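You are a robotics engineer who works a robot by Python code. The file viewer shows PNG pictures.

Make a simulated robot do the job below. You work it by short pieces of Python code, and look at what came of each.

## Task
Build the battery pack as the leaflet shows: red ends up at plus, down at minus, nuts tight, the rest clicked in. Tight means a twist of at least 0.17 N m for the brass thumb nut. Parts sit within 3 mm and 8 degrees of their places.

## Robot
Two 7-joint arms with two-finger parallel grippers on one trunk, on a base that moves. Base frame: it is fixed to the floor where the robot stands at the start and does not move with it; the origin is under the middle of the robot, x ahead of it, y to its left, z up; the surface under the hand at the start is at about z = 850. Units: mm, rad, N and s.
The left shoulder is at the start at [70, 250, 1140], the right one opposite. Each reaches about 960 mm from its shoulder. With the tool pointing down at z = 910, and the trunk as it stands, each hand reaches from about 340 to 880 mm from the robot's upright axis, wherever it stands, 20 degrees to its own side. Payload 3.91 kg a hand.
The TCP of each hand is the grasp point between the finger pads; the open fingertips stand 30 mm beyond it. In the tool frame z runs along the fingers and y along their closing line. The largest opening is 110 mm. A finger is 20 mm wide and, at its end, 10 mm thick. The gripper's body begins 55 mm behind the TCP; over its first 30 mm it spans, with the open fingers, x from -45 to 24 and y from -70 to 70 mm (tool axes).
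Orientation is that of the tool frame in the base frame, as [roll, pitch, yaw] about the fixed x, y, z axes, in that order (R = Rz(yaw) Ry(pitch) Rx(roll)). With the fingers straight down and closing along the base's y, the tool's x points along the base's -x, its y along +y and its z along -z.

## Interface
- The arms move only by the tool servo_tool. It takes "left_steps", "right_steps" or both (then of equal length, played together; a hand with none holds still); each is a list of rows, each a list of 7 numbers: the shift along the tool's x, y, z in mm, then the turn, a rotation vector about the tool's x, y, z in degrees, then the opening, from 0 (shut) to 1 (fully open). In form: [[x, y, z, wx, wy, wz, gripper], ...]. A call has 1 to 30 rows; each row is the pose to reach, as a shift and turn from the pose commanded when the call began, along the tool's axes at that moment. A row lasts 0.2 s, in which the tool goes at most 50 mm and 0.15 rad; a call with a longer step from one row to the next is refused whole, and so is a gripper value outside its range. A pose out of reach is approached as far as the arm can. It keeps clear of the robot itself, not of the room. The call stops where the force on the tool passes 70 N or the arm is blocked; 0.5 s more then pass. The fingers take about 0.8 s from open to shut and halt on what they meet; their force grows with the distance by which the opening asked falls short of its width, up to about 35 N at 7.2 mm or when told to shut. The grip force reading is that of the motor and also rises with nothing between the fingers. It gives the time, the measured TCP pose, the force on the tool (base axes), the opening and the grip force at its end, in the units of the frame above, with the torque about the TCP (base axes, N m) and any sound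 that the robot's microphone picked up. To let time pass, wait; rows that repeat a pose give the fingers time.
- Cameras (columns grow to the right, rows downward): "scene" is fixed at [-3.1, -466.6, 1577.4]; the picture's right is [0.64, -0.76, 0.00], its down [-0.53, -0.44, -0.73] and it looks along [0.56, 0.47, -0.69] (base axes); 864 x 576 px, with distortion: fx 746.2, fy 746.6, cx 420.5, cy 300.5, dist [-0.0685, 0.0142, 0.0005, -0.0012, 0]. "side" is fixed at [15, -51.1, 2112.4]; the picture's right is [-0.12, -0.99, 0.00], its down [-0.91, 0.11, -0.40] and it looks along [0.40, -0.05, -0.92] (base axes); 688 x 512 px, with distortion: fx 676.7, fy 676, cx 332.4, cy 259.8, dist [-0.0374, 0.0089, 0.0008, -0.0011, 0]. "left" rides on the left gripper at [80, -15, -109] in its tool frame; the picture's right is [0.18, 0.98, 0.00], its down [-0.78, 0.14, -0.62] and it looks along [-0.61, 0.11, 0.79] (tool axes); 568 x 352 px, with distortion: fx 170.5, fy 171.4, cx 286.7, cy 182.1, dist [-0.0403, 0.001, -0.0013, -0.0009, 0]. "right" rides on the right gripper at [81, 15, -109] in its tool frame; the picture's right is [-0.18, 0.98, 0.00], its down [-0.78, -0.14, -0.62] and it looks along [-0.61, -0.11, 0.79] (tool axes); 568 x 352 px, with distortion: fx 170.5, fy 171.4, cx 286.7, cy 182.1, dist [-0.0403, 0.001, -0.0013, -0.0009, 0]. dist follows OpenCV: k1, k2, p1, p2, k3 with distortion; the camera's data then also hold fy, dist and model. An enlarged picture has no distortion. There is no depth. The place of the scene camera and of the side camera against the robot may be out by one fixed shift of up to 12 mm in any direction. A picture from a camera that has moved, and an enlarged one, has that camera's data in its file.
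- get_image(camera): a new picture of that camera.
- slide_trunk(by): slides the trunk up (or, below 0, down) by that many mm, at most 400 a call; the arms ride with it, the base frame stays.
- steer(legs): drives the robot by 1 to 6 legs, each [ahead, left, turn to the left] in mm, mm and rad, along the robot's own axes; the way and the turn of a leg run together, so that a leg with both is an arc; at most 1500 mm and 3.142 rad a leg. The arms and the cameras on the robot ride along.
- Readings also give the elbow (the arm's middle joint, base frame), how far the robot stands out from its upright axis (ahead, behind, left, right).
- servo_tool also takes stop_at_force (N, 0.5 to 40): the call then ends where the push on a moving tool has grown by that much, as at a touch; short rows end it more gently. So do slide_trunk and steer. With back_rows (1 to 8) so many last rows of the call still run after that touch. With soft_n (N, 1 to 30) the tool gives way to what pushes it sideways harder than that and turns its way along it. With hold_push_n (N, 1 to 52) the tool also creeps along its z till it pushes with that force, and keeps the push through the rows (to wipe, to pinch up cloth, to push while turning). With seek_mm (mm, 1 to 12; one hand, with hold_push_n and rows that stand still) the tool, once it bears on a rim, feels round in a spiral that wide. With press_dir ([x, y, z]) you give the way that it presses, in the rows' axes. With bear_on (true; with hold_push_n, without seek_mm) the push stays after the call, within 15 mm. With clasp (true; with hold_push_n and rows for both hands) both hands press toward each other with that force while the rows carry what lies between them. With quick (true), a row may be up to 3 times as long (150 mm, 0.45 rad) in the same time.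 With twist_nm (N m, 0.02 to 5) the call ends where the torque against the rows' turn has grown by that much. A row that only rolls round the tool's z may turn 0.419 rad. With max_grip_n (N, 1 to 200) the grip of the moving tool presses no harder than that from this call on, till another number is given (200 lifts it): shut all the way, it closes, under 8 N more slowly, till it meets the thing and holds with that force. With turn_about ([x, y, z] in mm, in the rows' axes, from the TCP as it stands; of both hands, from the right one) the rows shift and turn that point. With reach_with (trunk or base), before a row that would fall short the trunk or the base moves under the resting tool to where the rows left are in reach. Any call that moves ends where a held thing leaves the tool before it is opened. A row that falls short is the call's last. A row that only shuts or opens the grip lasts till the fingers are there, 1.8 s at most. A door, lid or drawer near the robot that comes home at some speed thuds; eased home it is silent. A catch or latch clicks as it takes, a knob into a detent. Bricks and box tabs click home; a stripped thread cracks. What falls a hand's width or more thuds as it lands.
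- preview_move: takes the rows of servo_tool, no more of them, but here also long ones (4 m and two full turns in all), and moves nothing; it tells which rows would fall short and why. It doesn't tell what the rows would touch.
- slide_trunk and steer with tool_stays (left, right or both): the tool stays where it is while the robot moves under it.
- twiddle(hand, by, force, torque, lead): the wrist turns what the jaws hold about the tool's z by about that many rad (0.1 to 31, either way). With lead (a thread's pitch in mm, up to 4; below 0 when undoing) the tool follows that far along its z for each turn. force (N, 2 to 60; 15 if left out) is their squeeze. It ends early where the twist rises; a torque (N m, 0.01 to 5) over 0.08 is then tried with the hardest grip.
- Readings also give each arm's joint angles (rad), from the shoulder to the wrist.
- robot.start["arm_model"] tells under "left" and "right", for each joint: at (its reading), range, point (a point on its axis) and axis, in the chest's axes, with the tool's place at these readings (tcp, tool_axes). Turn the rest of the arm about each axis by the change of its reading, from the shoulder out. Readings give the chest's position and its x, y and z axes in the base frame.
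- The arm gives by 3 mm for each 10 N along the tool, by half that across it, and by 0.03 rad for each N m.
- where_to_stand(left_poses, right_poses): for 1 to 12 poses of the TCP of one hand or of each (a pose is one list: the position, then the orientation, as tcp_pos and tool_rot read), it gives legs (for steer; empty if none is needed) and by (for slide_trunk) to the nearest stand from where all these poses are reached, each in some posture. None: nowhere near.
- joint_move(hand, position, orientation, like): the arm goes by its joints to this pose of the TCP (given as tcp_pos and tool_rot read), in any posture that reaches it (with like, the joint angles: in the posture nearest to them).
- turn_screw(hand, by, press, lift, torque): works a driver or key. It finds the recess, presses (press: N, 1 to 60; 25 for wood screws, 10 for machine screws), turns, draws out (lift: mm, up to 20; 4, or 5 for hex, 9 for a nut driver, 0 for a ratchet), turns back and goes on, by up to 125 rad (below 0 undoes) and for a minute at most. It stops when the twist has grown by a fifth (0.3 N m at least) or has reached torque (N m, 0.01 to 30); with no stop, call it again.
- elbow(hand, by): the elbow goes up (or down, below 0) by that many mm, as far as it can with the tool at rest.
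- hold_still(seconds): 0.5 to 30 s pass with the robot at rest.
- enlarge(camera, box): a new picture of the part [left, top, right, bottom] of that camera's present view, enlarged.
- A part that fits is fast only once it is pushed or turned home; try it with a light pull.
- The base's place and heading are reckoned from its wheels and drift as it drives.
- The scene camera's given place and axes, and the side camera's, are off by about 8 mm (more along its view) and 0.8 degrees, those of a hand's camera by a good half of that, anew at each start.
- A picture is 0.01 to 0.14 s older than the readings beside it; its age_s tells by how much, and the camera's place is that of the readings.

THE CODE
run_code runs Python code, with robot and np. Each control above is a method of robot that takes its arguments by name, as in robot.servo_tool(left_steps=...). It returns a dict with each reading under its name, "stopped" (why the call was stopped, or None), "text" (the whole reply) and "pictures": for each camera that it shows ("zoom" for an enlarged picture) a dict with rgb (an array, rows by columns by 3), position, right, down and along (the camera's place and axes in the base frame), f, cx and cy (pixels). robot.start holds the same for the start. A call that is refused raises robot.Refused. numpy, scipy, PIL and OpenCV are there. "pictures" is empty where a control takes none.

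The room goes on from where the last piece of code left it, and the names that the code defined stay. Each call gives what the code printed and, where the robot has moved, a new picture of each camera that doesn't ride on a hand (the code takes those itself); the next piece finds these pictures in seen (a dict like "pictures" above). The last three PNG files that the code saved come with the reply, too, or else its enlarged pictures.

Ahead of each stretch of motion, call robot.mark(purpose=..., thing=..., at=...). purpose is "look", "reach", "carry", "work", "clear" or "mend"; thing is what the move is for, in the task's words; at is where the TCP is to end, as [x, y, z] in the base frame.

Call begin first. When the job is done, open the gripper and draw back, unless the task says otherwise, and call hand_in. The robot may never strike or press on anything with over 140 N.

Request:
begin()

```text
The code runs in /workdir/runs/start0.
time: 0.0
left_tcp_pos: [498.7, 47.6, 1158.3]
left_tool_rot: [3.14, -0.003, -3.141]
left_wrist_force: [0.4, 1.3, 0.2]
left_ft_torque: [-0.01, 0.0, -0.01]
left_opening: 110.0
left_grasp_force: 0.0
left_joint angles: [1.78, 0.41, -1.264, 1.787, -1.288, 1.902, -1.688]
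left_elbow: [436.0, 394.8, 1222.5]
right_tcp_pos: [457.3, -355.2, 1131.8]
right_tool_rot: [3.14, -0.001, -3.14]
right_wrist_force: [0.3, 0.1, 0.0]
right_ft_torque: [0.07, 0.0, 0.02]
right_opening: 110.0
right_grasp_force: 0.0
right_joint angles: [-0.26, 2.22, 0.454, 2.044, 2.185, -1.396, 0.653]
right_elbow: [151.6, -563.6, 1375.3]
trunk travel left (down, up): [-575.0, 365.0]
robot x, y, heading: [1.3, -0.7, -0.002]
stands out: [544.0, 290.0, 464.0, 653.0]
chest position: [3.1, -1.0, 1140.5]
chest axes: [[1.0, 0.0, -0.0034], [0.0, 1.0, 0.001], [0.0034, -0.001, 1.0]]
at 0 s; pictures: scene, side
```

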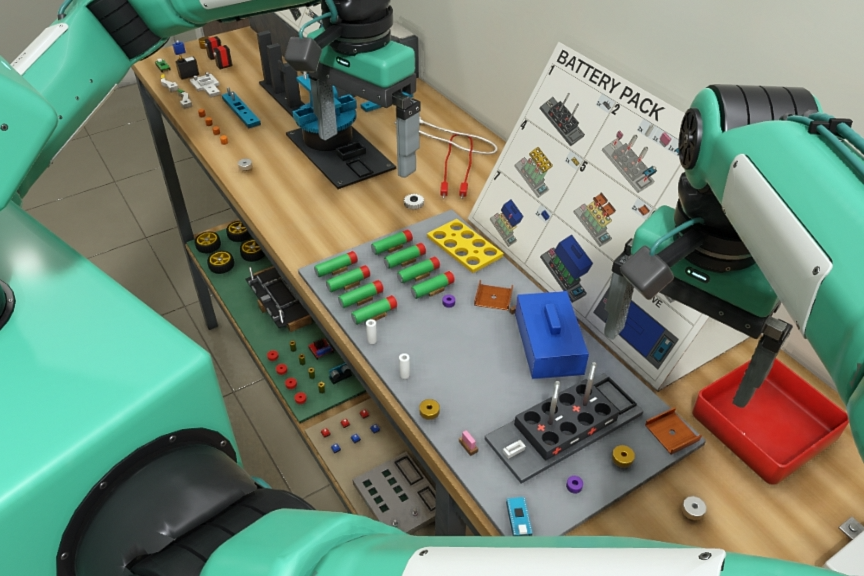

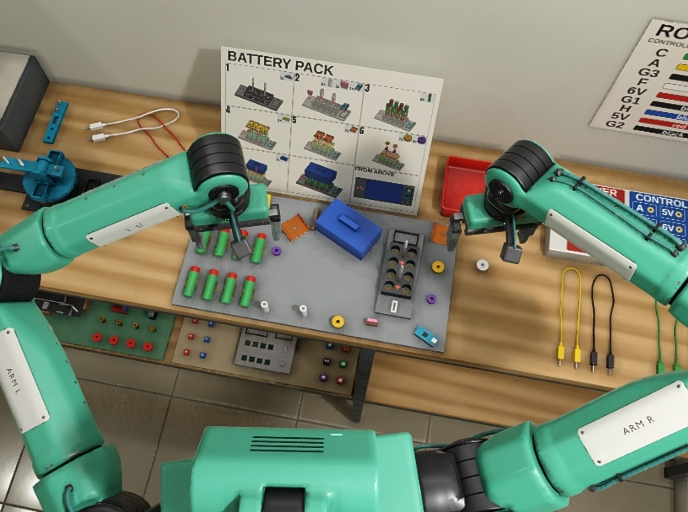

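```python
from PIL import Image
import cv2
def save(p,name,scale=1):
    im=Image.fromarray(p['rgb'] if isinstance(p,dict) else p)
    if scale!=1: im=im.resize((int(im.width*scale),int(im.height*scale)),Image.LANCZOS)
    im.save(name)
r=robot.enlarge(camera='side',box=[215,40,450,220]); print(r['text']); z=r['pictures']['zoom']; print({k:v for k,v in z.items() if k!='rgb'}, z['rgb'].shape); save(z,'a.png')
r=robot.enlarge(camera='scene',box=[470,40,730,300]); save(r['pictures']['zoom'],'b.png')
print(robot.start.keys())
print(robot.start['arm_model'])
```

```text
2.81 times; it has an f, cx and cy of its own
{'position': array([  15. ,  -51.1, 2112.4]), 'right': array([-0.1195, -0.9928,  0.    ]), 'down': array([-0.909 ,  0.1094, -0.4022]), 'along': array([ 0.3993, -0.0481, -0.9156]), 'f': 1899.9, 'cx': 343.2, 'cy': 621.5, 'age_s': 0.073} (510, 688, 3)
dict_keys(['stopped', 'text', 'time', 'left_tcp_pos', 'left_tool_rot', 'left_wrist_force', 'left_ft_torque', 'left_opening', 'left_grasp_force', 'left_joint angles', 'left_elbow', 'right_tcp_pos', 'right_tool_rot', 'right_wrist_force', 'right_ft_torque', 'right_opening', 'right_grasp_force', 'right_joint angles', 'right_elbow', 'trunk travel left (down, up)', 'robot x, y, heading', 'stands out', 'chest position', 'chest axes', 'pictures', 'arm_model'])
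{'left': {'at': [1.78041, 0.41033, -1.26344, 1.78669, -1.28753, 1.90223, -1.68704], 'range': [[-1.15192, 2.96706], [-0.40143, 2.56563], [-2.56563, 2.56563], [0.03491, 2.51327], [-2.86234, 2.86234], [-2.00713, 2.00713], [-3.00197, 3.00197]], 'point': [[66.1, 175.6, 0.4], [66.1, 251.2, 0.3], [173.7, 299.1, 23.5], [430.8, 393.3, 85.2], [462.5, 286.2, 129.3], [489.8, 50.0, 211.5], [490.1, 50.0, 156.5]], 'axis': [[0.0, -1.0, 0.001], [-0.2114, 0.001, 0.9774], [-0.8963, -0.3991, -0.1934], [0.3194, -0.2784, -0.9058], [-0.1085, 0.9389, -0.3268], [0.9931, 0.1167, 0.0057], [-0.0059, 0.0009, 1.0]], 'slides': [False, False, False, False, False, False, False], 'tcp': [490.9, 49.8, 21.5], 'tool_axes': [[-1.0, -0.0008, -0.0059], [-0.0007, 1.0, -0.0009], [0.0059, -0.0009, -1.0]]}, 'right': {'at': [-0.26058, 2.22058, 0.45431, 2.04361, 2.18533, -1.39626, 0.65328], 'range': [[-1.15192, 2.96706], [-0.40143, 2.56563], [-2.56563, 2.56563], [0.03491, 2.51327], [-2.86234, 2.86234], [-2.00713, 2.00713], [-3.00197, 3.00197]], 'point': [[66.1, -173.2, 0.7], [66.1, -248.8, 0.8], [84.6, -344.3, 71.1], [146.8, -561.8, 237.4], [251.0, -502.6, 228.7], [447.9, -352.0, 186.0], [448.2, -352.0, 131.0]], 'axis': [[0.0, -1.0, 0.001], [-0.9671, 0.0003, 0.2543], [0.1539, -0.7956, 0.586], [-0.2425, 0.5445, 0.803], [0.7827, 0.5988, -0.1696], [0.6082, -0.7938, 0.004], [0.0056, -0.0007, -1.0]], 'slides': [False, False, False, False, False, False, False], 'tcp': [449.0, -352.1, -4.0], 'tool_axes': [[-1.0, -0.0006, -0.0056], [-0.0006, 1.0, -0.0007], [0.0056, -0.0007, -1.0]]}}
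at 0 s; pictures: a.png, b.png
```

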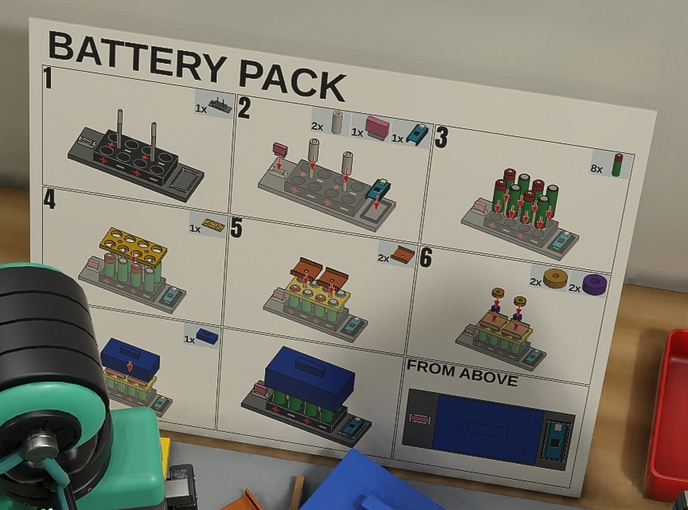

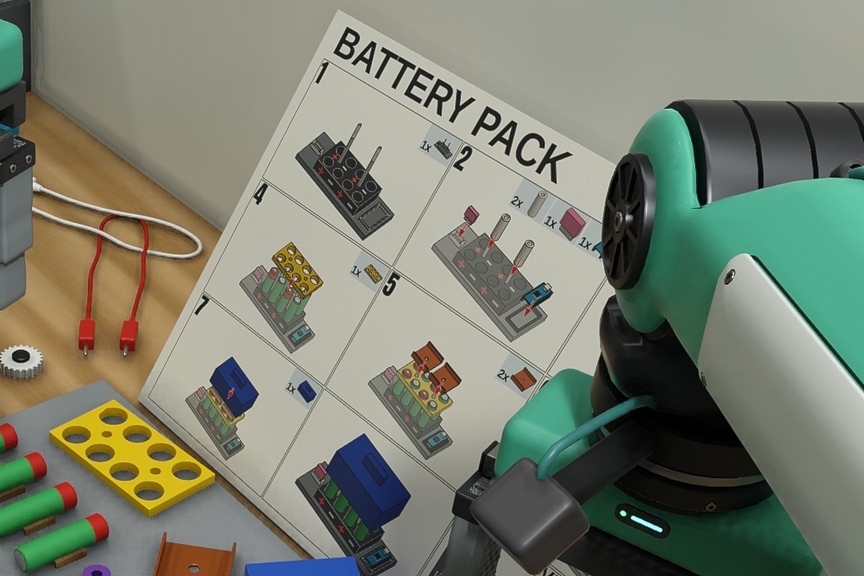

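```python
def zoom(cam,box,name=None,scale=1):
    r=robot.enlarge(camera=cam,box=box); z=r['pictures']['zoom']
    if name: save(z,name,scale)
    return z
z=zoom('side',[222,60,298,116],'a.png',1.5)
z=zoom('side',[292,70,368,126],'b.png',1.5)
z=zoom('side',[360,80,436,136],'c.png',1.5)
print(z['f'],z['rgb'].shape)
```

```text
6088.6 (510, 688, 3)
at 0 s; pictures: a.png, b.png, c.png
```

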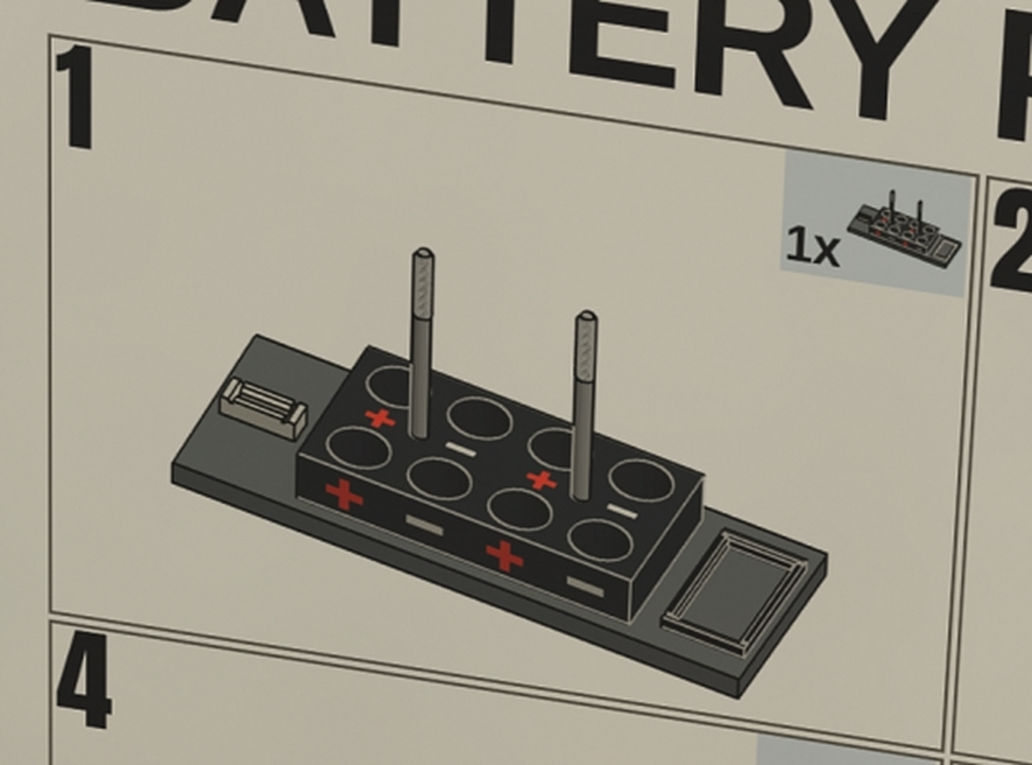

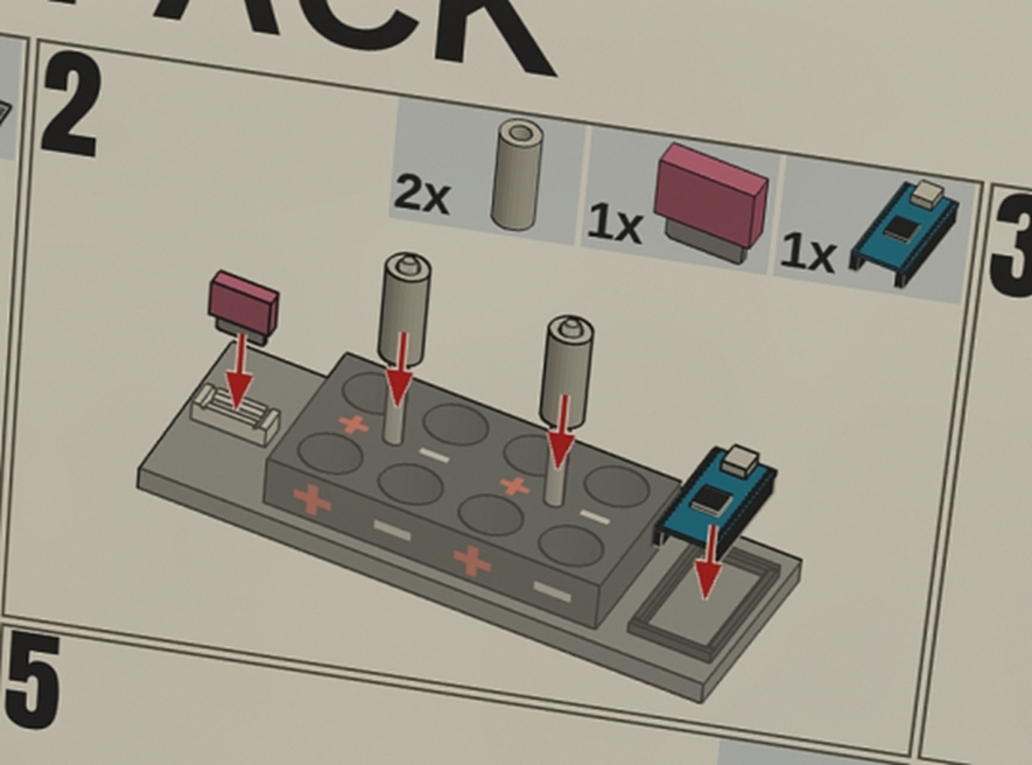

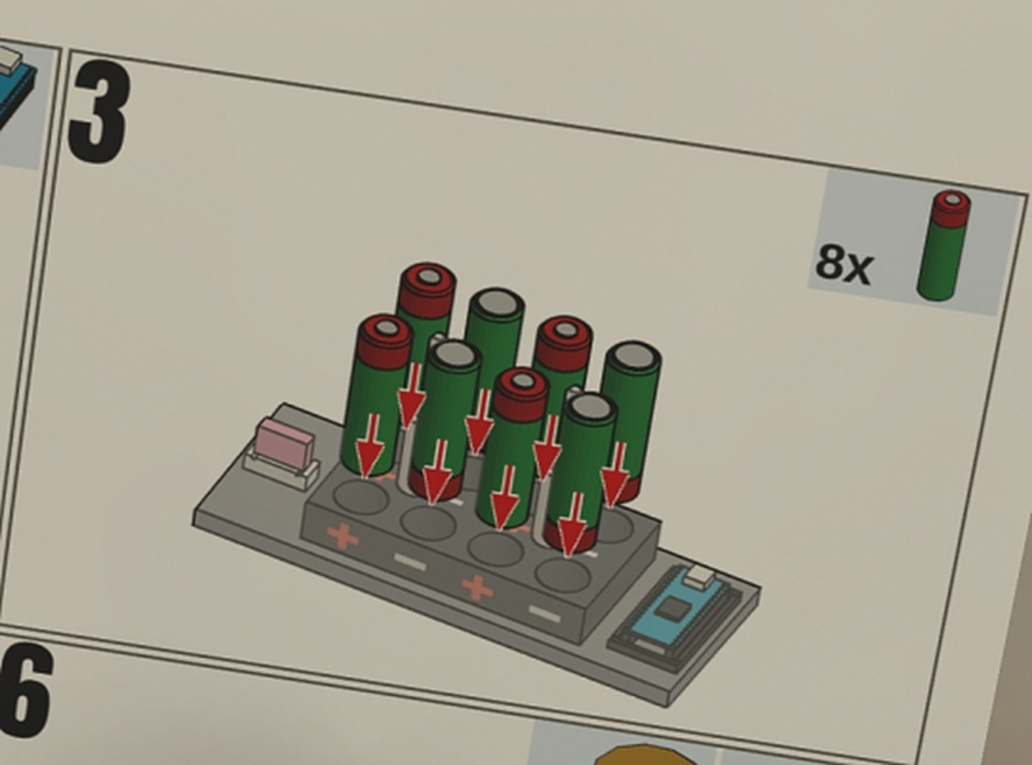

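```python
z=zoom('side',[222,103,298,159],'a.png',1.5)
z=zoom('side',[290,112,366,168],'b.png',1.5)
z=zoom('side',[355,120,431,176],'c.png',1.5)
```

```text
at 0 s; pictures: a.png, b.png, c.png
```

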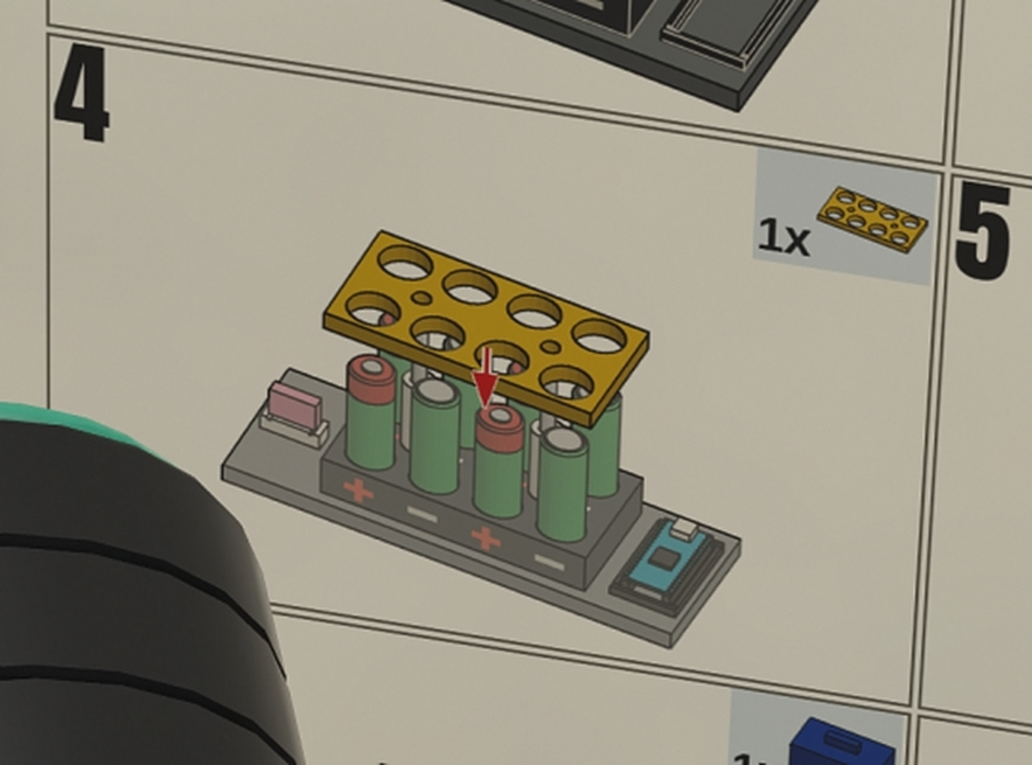

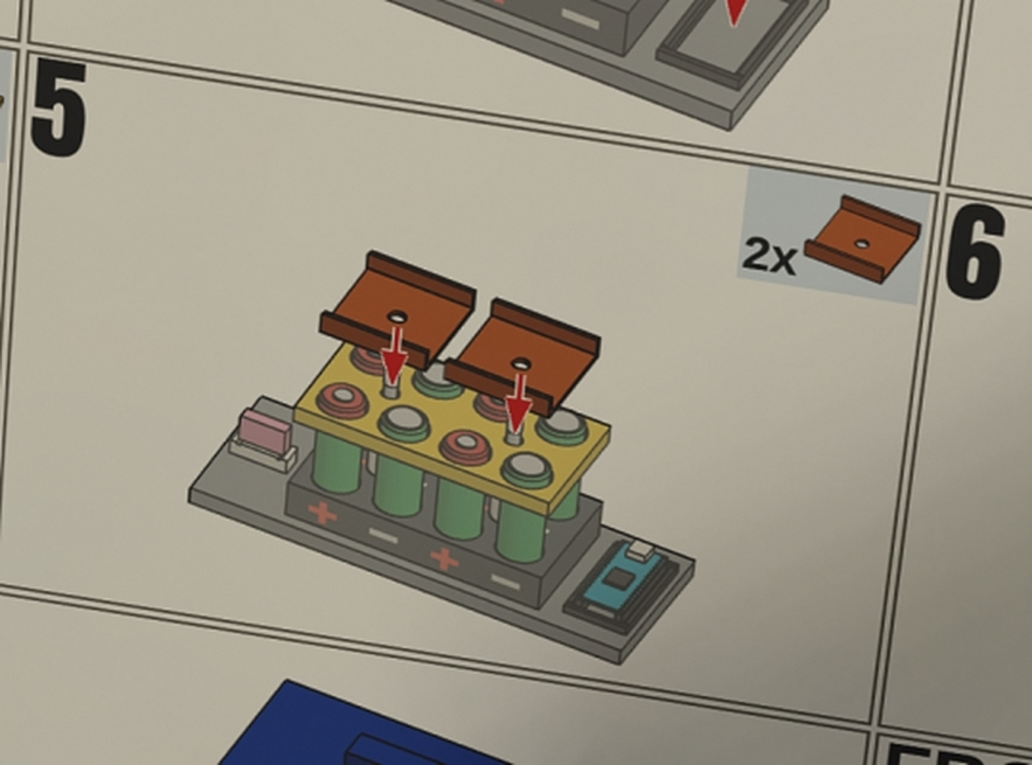

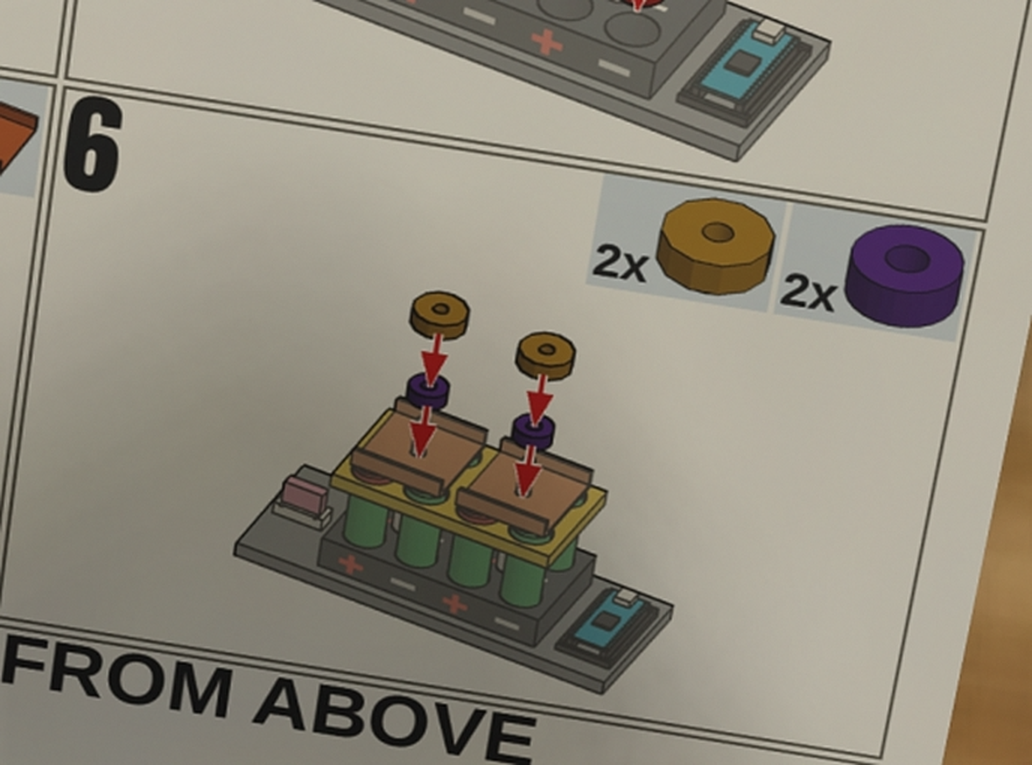

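```python
z=zoom('side',[285,148,361,204],'a.png',1.5)
z=zoom('side',[350,155,426,211],'b.png',1.5)
z=zoom('side',[350,215,470,355],'c.png',1.8)
```

```text
at 0 s; pictures: a.png, b.png, c.png
```

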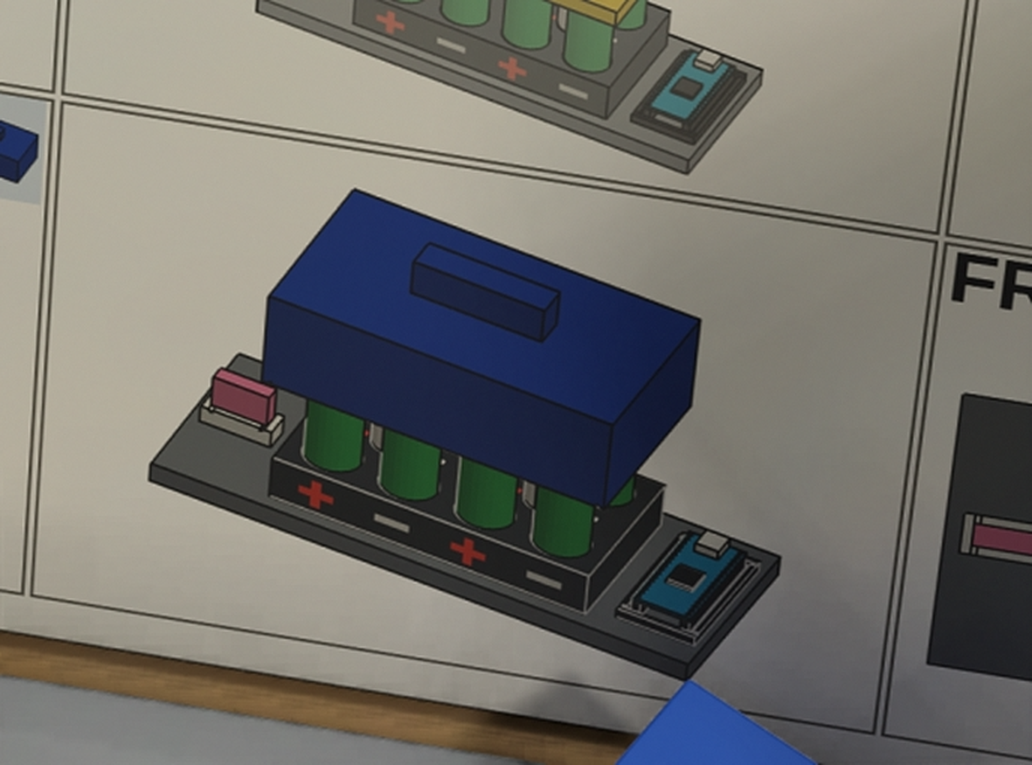

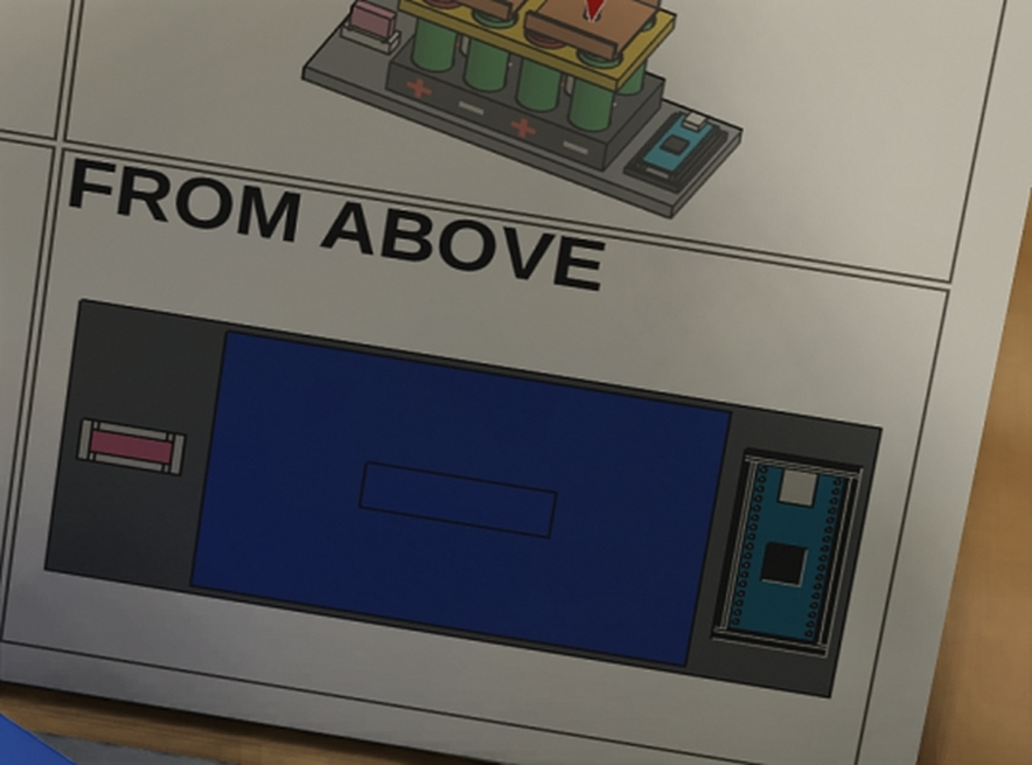

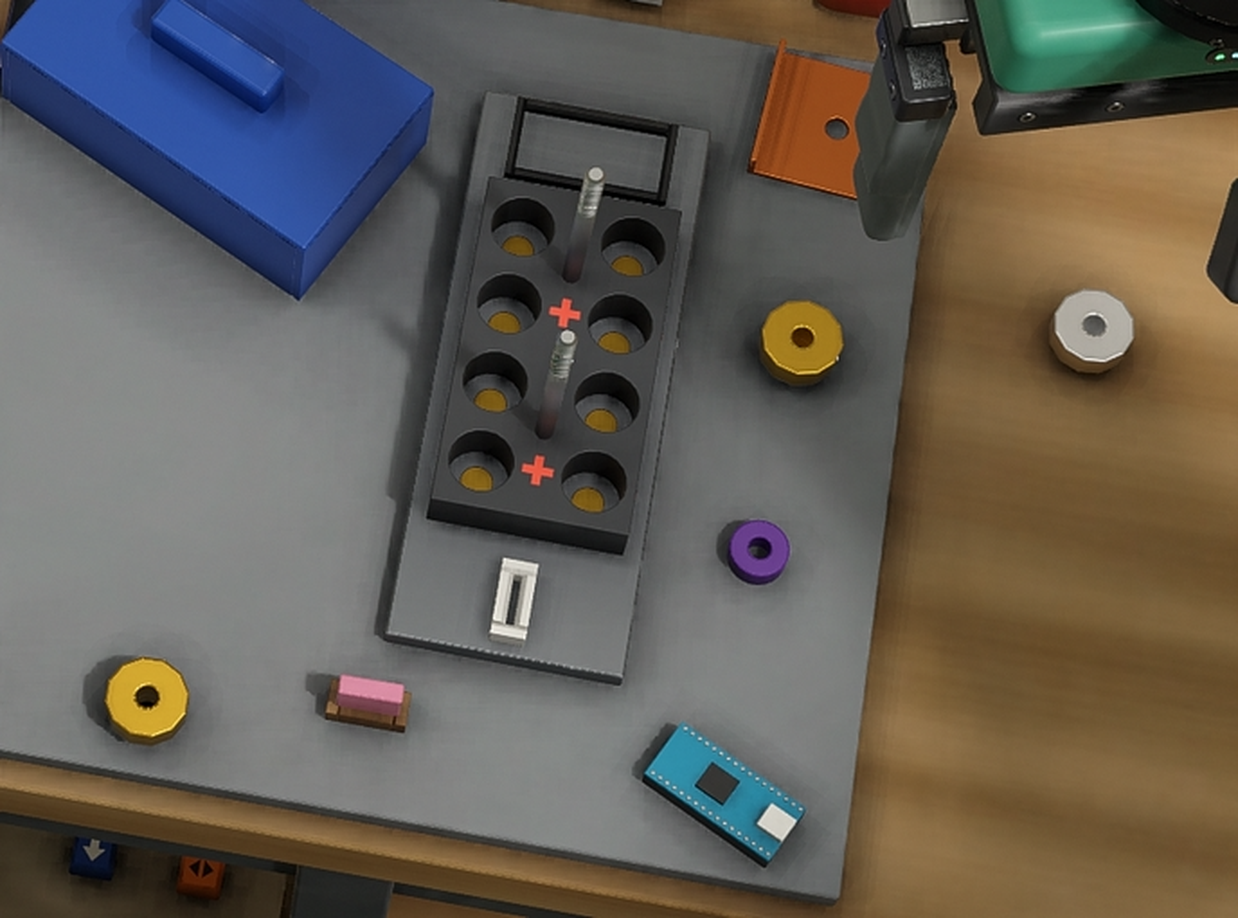

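```python
z=zoom('scene',[470,340,710,550],'a.png',1.6)
z=zoom('scene',[295,205,535,425],'b.png',1.6)
z=zoom('side',[165,190,345,340],'c.png',1.8)
```

```text
at 0 s; pictures: a.png, b.png, c.png
```

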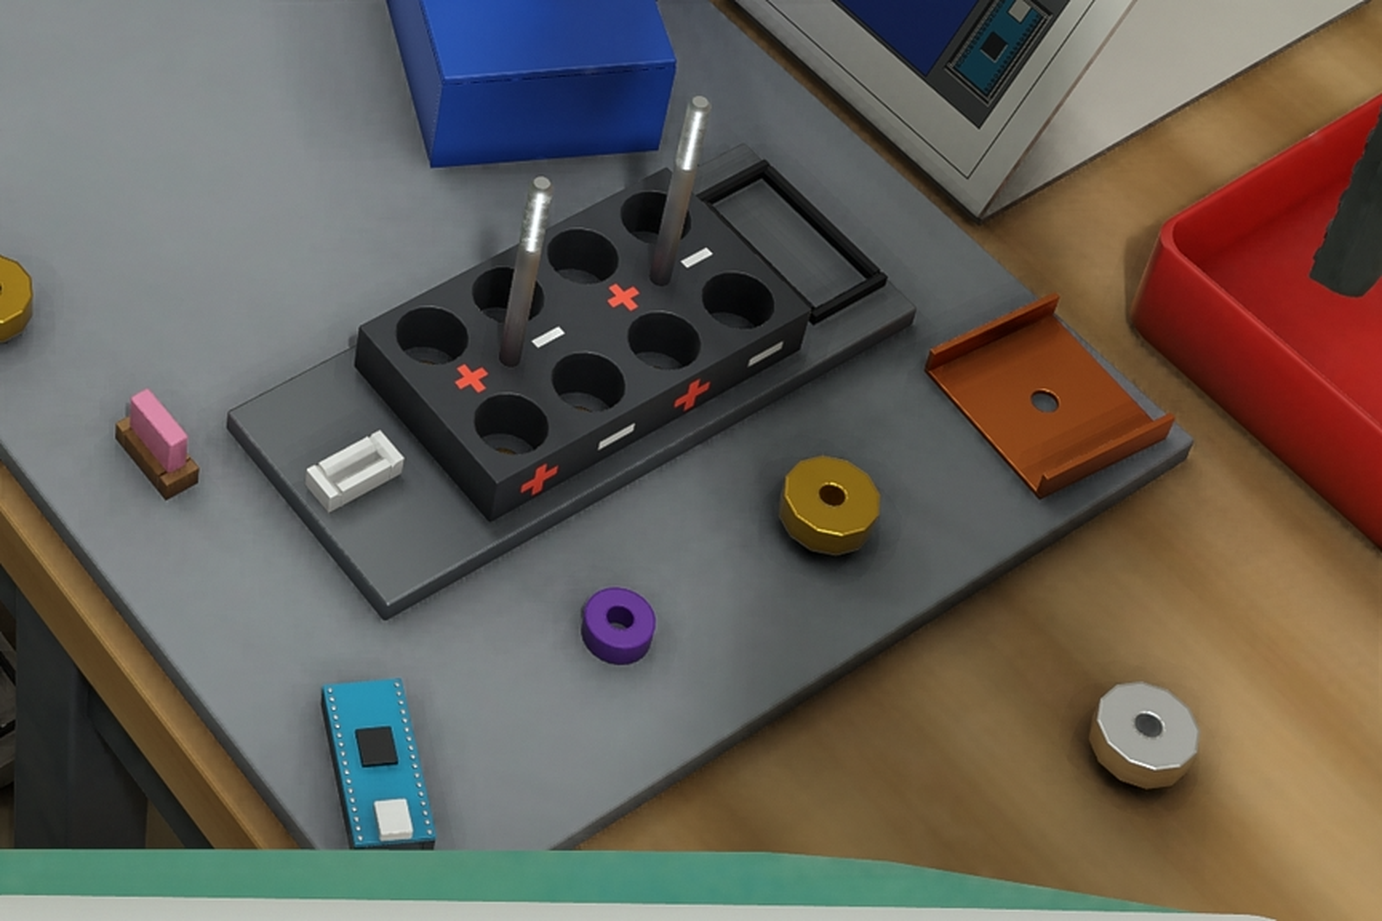

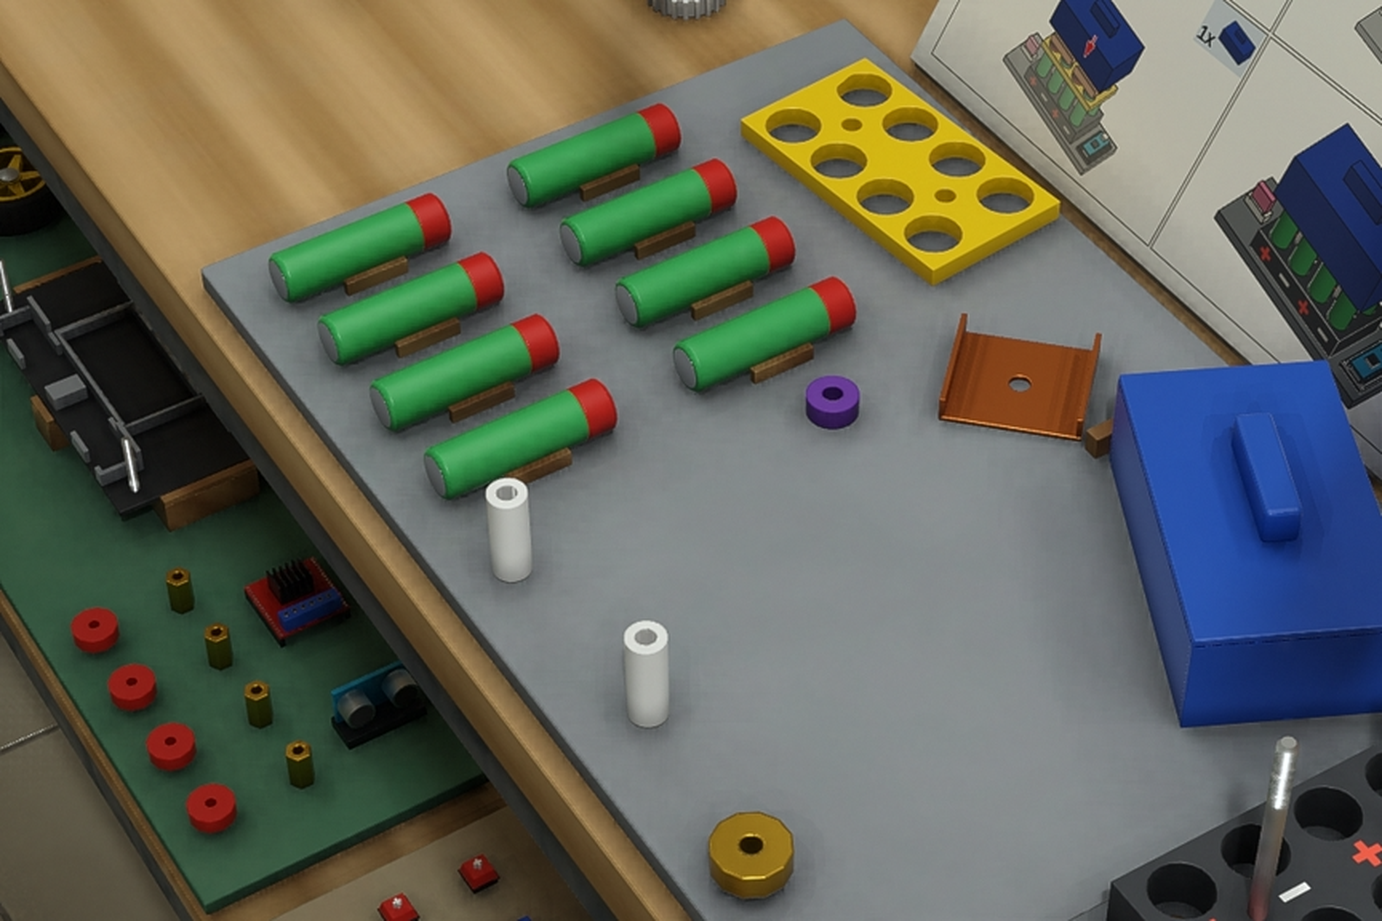

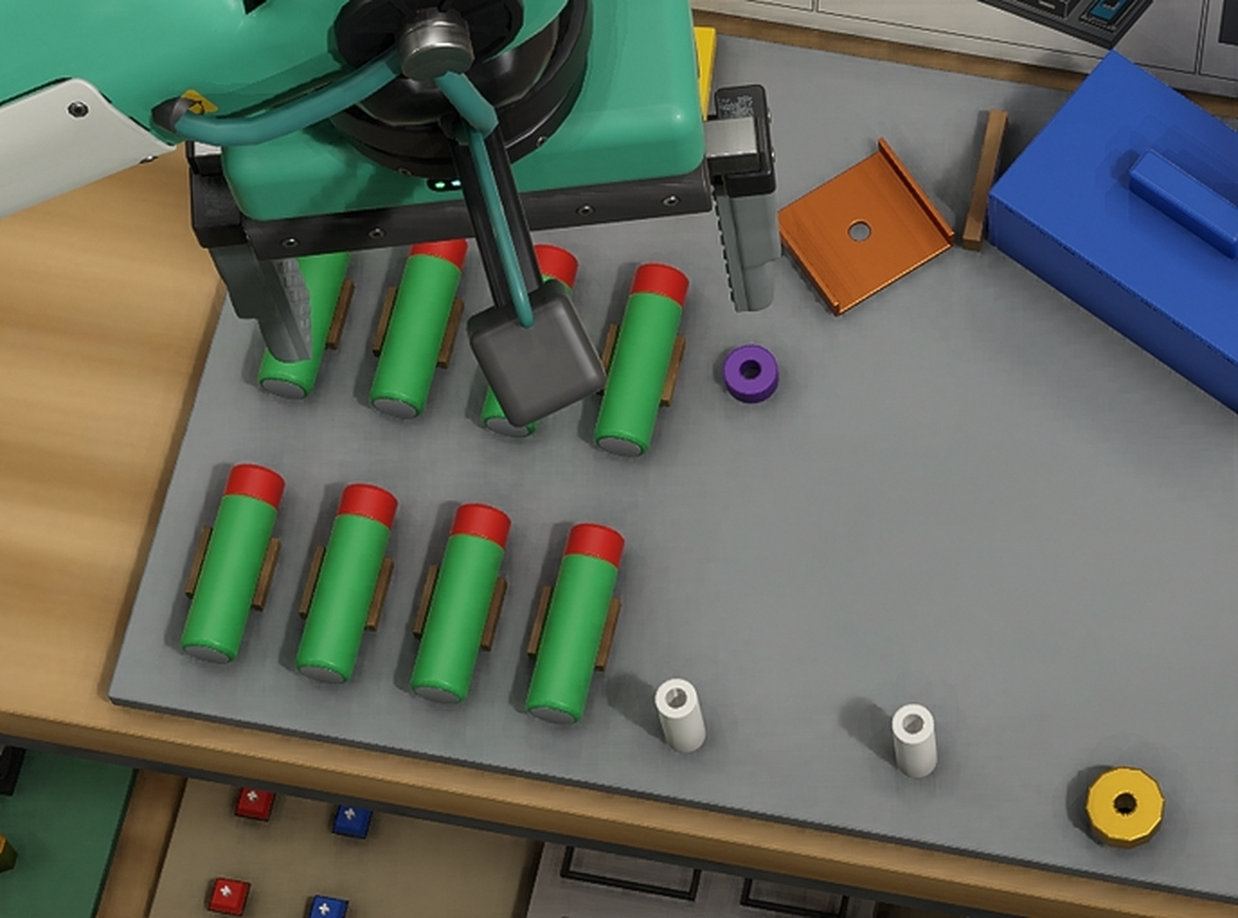

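```python
L0=robot.get_image(camera='left')['pictures']['left']; R0=robot.get_image(camera='right')['pictures']['right']
save(L0,'a.png',2.2); save(R0,'b.png',2.2)
for p in (L0,R0,robot.start['pictures']['scene']): print({k:v for k,v in p.items() if k!='rgb'})
```

```text
{'position': array([ 419.7,   31.8, 1267.2]), 'right': array([-0.1796,  0.9838,  0.0024]), 'down': array([0.7758, 0.1402, 0.6153]), 'along': array([ 0.6049,  0.1124, -0.7883]), 'f': 170.5, 'cx': 286.7, 'cy': 182.1, 'fy': 171.4, 'dist': array([-0.0403,  0.001 , -0.0013, -0.0009,  0.    ]), 'model': 'radial', 'age_s': 0.033}
{'position': array([ 375.9, -340.2, 1241.2]), 'right': array([0.177 , 0.9842, 0.0018]), 'down': array([ 0.7764, -0.1409,  0.6143]), 'along': array([ 0.6048, -0.1074, -0.7891]), 'f': 170.5, 'cx': 286.7, 'cy': 182.1, 'fy': 171.4, 'dist': array([-0.0403,  0.001 , -0.0013, -0.0009,  0.    ]), 'model': 'radial', 'age_s': 0.038}
{'position': array([  -3.1, -466.6, 1577.4]), 'right': array([ 0.6441, -0.7649,  0.    ]), 'down': array([-0.5263, -0.4432, -0.7257]), 'along': array([ 0.5551,  0.4675, -0.688 ]), 'f': 746.2, 'cx': 420.5, 'cy': 300.5, 'fy': 746.6, 'dist': array([-0.0685,  0.0142,  0.0005, -0.0012,  0.    ]), 'model': 'radial', 'age_s': 0.088}
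at 0 s; pictures: a.png, b.png
```

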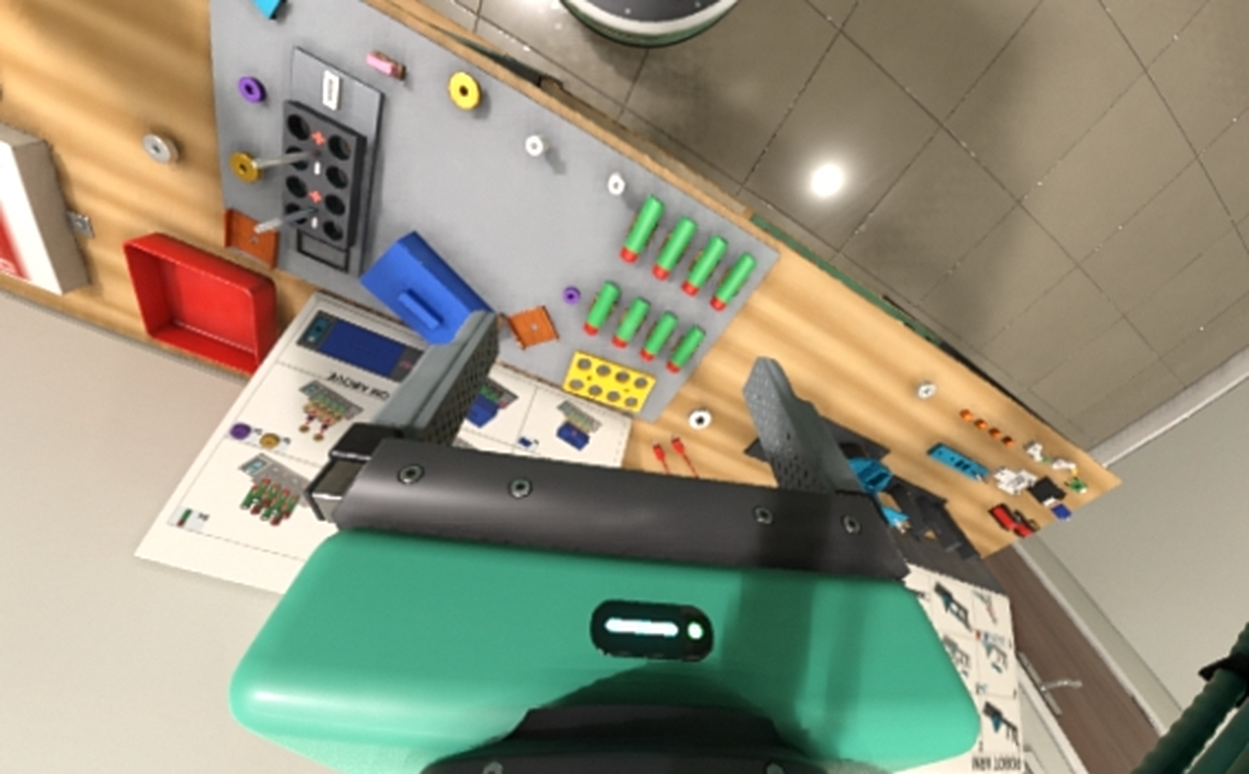

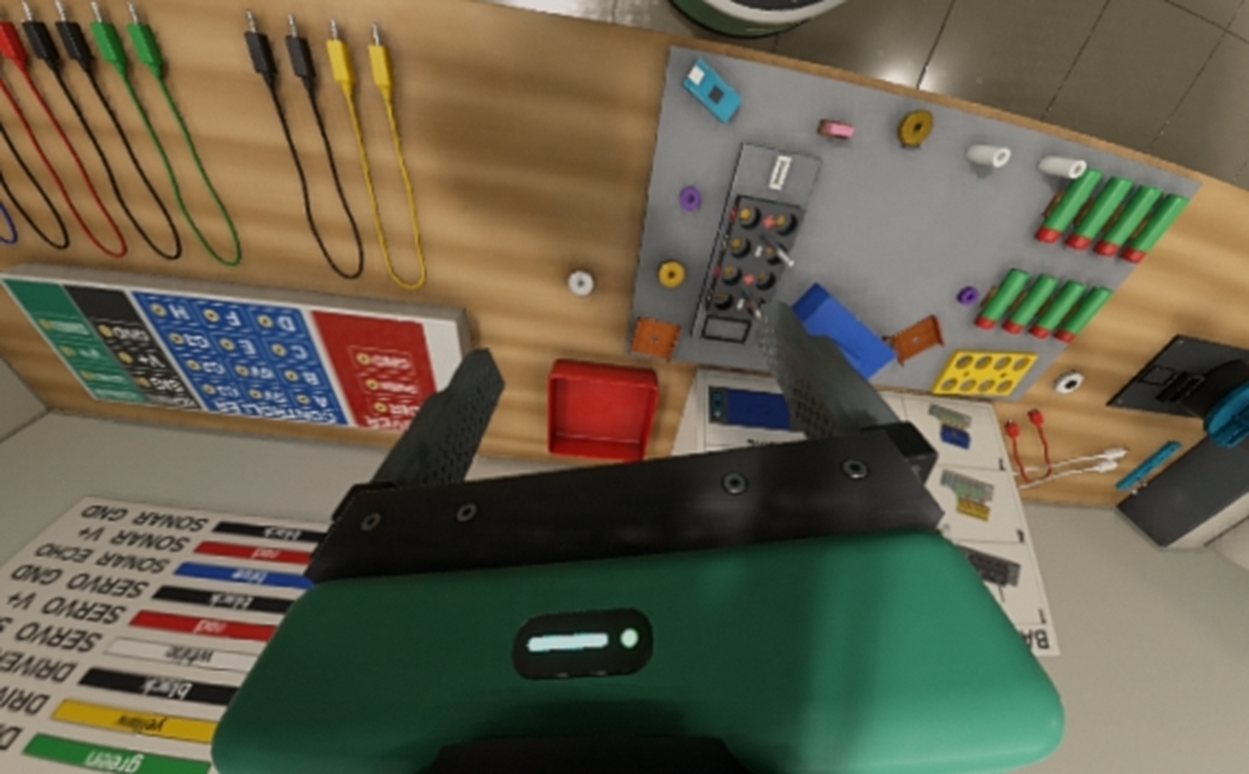

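```python
src = r'''
import numpy as np, cv2
from PIL import Image, ImageDraw
from scipy.spatial.transform import Rotation as Rot
from scipy.optimize import least_squares
from scipy import ndimage as ndi
np.set_printoptions(precision=2,suppress=True,linewidth=160)
PICS={}
STATE={'last':None}
def rpy(v): return Rot.from_euler('xyz',v).as_matrix()
def torpy(R): return Rot.from_matrix(R).as_euler('xyz')
def rv(v): return Rot.from_rotvec(v).as_matrix()
def Rz(d): return rv([0,0,np.radians(d)])
def Ry(d): return rv([0,np.radians(d),0])
def Rx(d): return rv([np.radians(d),0,0])
CORR={c:np.zeros(6) for c in ('scene','side','left','right')}   # in camera axes: shift mm, rotvec rad
def camRT(p,corr=None):
    c=(CORR if corr is None else corr)[p['cam']]
    R0=np.stack([p['right'],p['down'],p['along']],1)
    u,s,vt=np.linalg.svd(R0); R0=u@vt
    return R0@rv(c[3:]), p['position']+R0@c[:3]
def proj(p,X,corr=None):
    R,t=camRT(p,corr); q=(np.asarray(X,float)-t)@R
    x=q[...,0]/q[...,2]; y=q[...,1]/q[...,2]
    if 'dist' in p:
        k1,k2,p1,p2,k3=p['dist']; r2=x*x+y*y; g=1+k1*r2+k2*r2*r2+k3*r2**3
        x,y=x*g+2*p1*x*y+p2*(r2+2*x*x), y*g+p1*(r2+2*y*y)+2*p2*x*y
    return np.stack([p['f']*x+p['cx'],p.get('fy',p['f'])*y+p['cy']],-1)
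def ray(p,uv,corr=None):
    R,t=camRT(p,corr); uv=np.asarray(uv,float)
    if 'dist' in p:
        K=np.array([[p['f'],0,p['cx']],[0,p['fy'],p['cy']],[0,0,1]])
        xy=cv2.undistortPoints(uv.reshape(-1,1,2),K,np.array(p['dist'])).reshape(uv.shape)
    else: xy=(uv-[p['cx'],p['cy']])/p['f']
    d=np.concatenate([xy,np.ones(xy.shape[:-1]+(1,))],-1)@R.T
    return t,d/np.linalg.norm(d,axis=-1,keepdims=True)
def onz(p,uv,z,corr=None):
    t,d=ray(p,uv,corr); return t+d*((z-t[2])/d[...,2])[...,None]
def tri(obs):
    A=np.zeros((3,3)); b=np.zeros(3); rs=[]
    for p,uv in obs:
        t,d=ray(p,uv); M=np.eye(3)-np.outer(d,d); A+=M; b+=M@t; rs.append((M,t))
    X=np.linalg.solve(A,b); return X,[float(np.linalg.norm(M@(X-t))) for M,t in rs]
def unscale(uv,s): return (np.asarray(uv,float)+0.5)/s-0.5
'''
open('geo.py','w').write(src); exec(src)
def zoom(cam,box,name=None,scale=1,key=None):
    r=robot.enlarge(camera=cam,box=[int(round(b)) for b in box]); z=dict(r['pictures']['zoom']); z['cam']=cam
    if name: save(z,name,scale)
    if key: PICS[key]=z
    return z
def full(cam,key=None):
    z=dict(robot.get_image(camera=cam)['pictures'][cam]); z['cam']=cam
    if key: PICS[key]=z
    return z
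A=zoom('side',[350,215,470,355],key='A'); B=zoom('scene',[470,340,710,550],key='B')
C=zoom('side',[165,190,345,340],key='C'); D=zoom('scene',[295,205,535,425],key='D')
oa=dict(stud1=(567,337),stud2=(596,174),nutR=(802,336),spR=(759,547),silver=(1094,324),plus1=(537,470),plus2=(564,313),busR=(836,127),chip=(717,783),usb=(777,822),bNL=(386,632),bNR=(623,678),bFL=(485,93),bFR=(711,130),kNL=(430,498),kNR=(626,530),kFL=(488,176),kFR=(681,211))
ob=dict(stud1=(541,183),stud2=(700,102),nutR=(832,494),spR=(620,617),silver=(1148,724),plus1=(471,378),plus2=(623,296),busR=(1044,400),chip=(377,746),usb=(393,817),bNL=(228,413),bNR=(387,603),bFL=(745,145),bFR=(915,310),kNL=(359,328),kNR=(497,484),kFL=(668,168),kFR=(809,308))
oc=dict(sl1=(676,697),sl2=(913,722),nutL=(1125,803),spL=(751,369),busL=(860,230),matNL=(110,696))
od=dict(sl1=(507,492),sl2=(646,637),nutL=(751,845),spL=(833,393),busL=(1020,383),matNL=(203,270))
P0={}
for k in oa:
    X,e=tri([(A,unscale(oa[k],1.8)),(B,unscale(ob[k],1.6))]); P0[k]=X; print(k,X,np.round(e,1))
for k in oc:
    X,e=tri([(C,unscale(oc[k],1.8)),(D,unscale(od[k],1.6))]); P0[k]=X; print(k,X,np.round(e,1))
E=zoom('right',[255,10,395,170],'a.png',2.2,key='E'); F=zoom('left',[55,0,225,130],'b.png',2.2,key='F'); G=zoom('left',[200,30,360,200],'c.png',2.2,key='G')
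print(E['rgb'].shape,F['rgb'].shape,G['rgb'].shape, E['f'],F['f'],G['f'])
```

```text
stud1 [ 492.85 -240.55  955.78] [2.5 2.5]
stud2 [ 542.39 -257.18  955.93] [2.5 2.5]
nutR [ 519.39 -325.8   871.19] [2.6 2.6]
spR [ 455.51 -301.61  864.85] [2.5 2.5]
silver [ 516.34 -418.13  861.5 ] [2.5 2.5]
plus1 [ 481.39 -236.57  883.03] [2.7 2.7]
plus2 [ 530.91 -252.94  883.27] [2.9 2.9]
busR [ 593.89 -352.47  858.31] [2.6 2.6]
chip [ 383.64 -275.67  866.85] [2.6 2.6]
usb [ 368.88 -290.4   869.66] [2.5 2.5]
bNL [ 442.85 -186.31  863.46] [2.7 2.7]
bNR [ 419.4  -253.93  866.11] [2.8 2.8]
bFL [ 617.71 -244.16  862.43] [3.4 3.4]
bFR [ 595.07 -311.9   863.39] [2.4 2.4]
kNL [ 476.99 -203.64  881.41] [2.7 2.7]
kNR [ 459.75 -259.88  880.32] [2.1 2.1]
kFL [ 580.37 -237.65  880.77] [3.1 3.1]
kFR [ 559.82 -293.87  883.71] [2.6 2.6]
sl1 [475.37  24.4  889.08] [3.4 3.4]
sl2 [457.59 -48.78 889.47] [3. 3.]
nutL [ 429.55 -112.59  870.05] [3. 3.]
spL [597.94  -8.23 862.82] [3.5 3.5]
busL [648.06 -49.35 856.43] [3.3 3.3]
matNL [512.83 209.16 851.22] [4.4 4.4]
(351, 568, 3) (351, 568, 3) (351, 568, 3) 352.4 380.8 340.7
at 0 s; pictures: a.png, b.png, c.png
```

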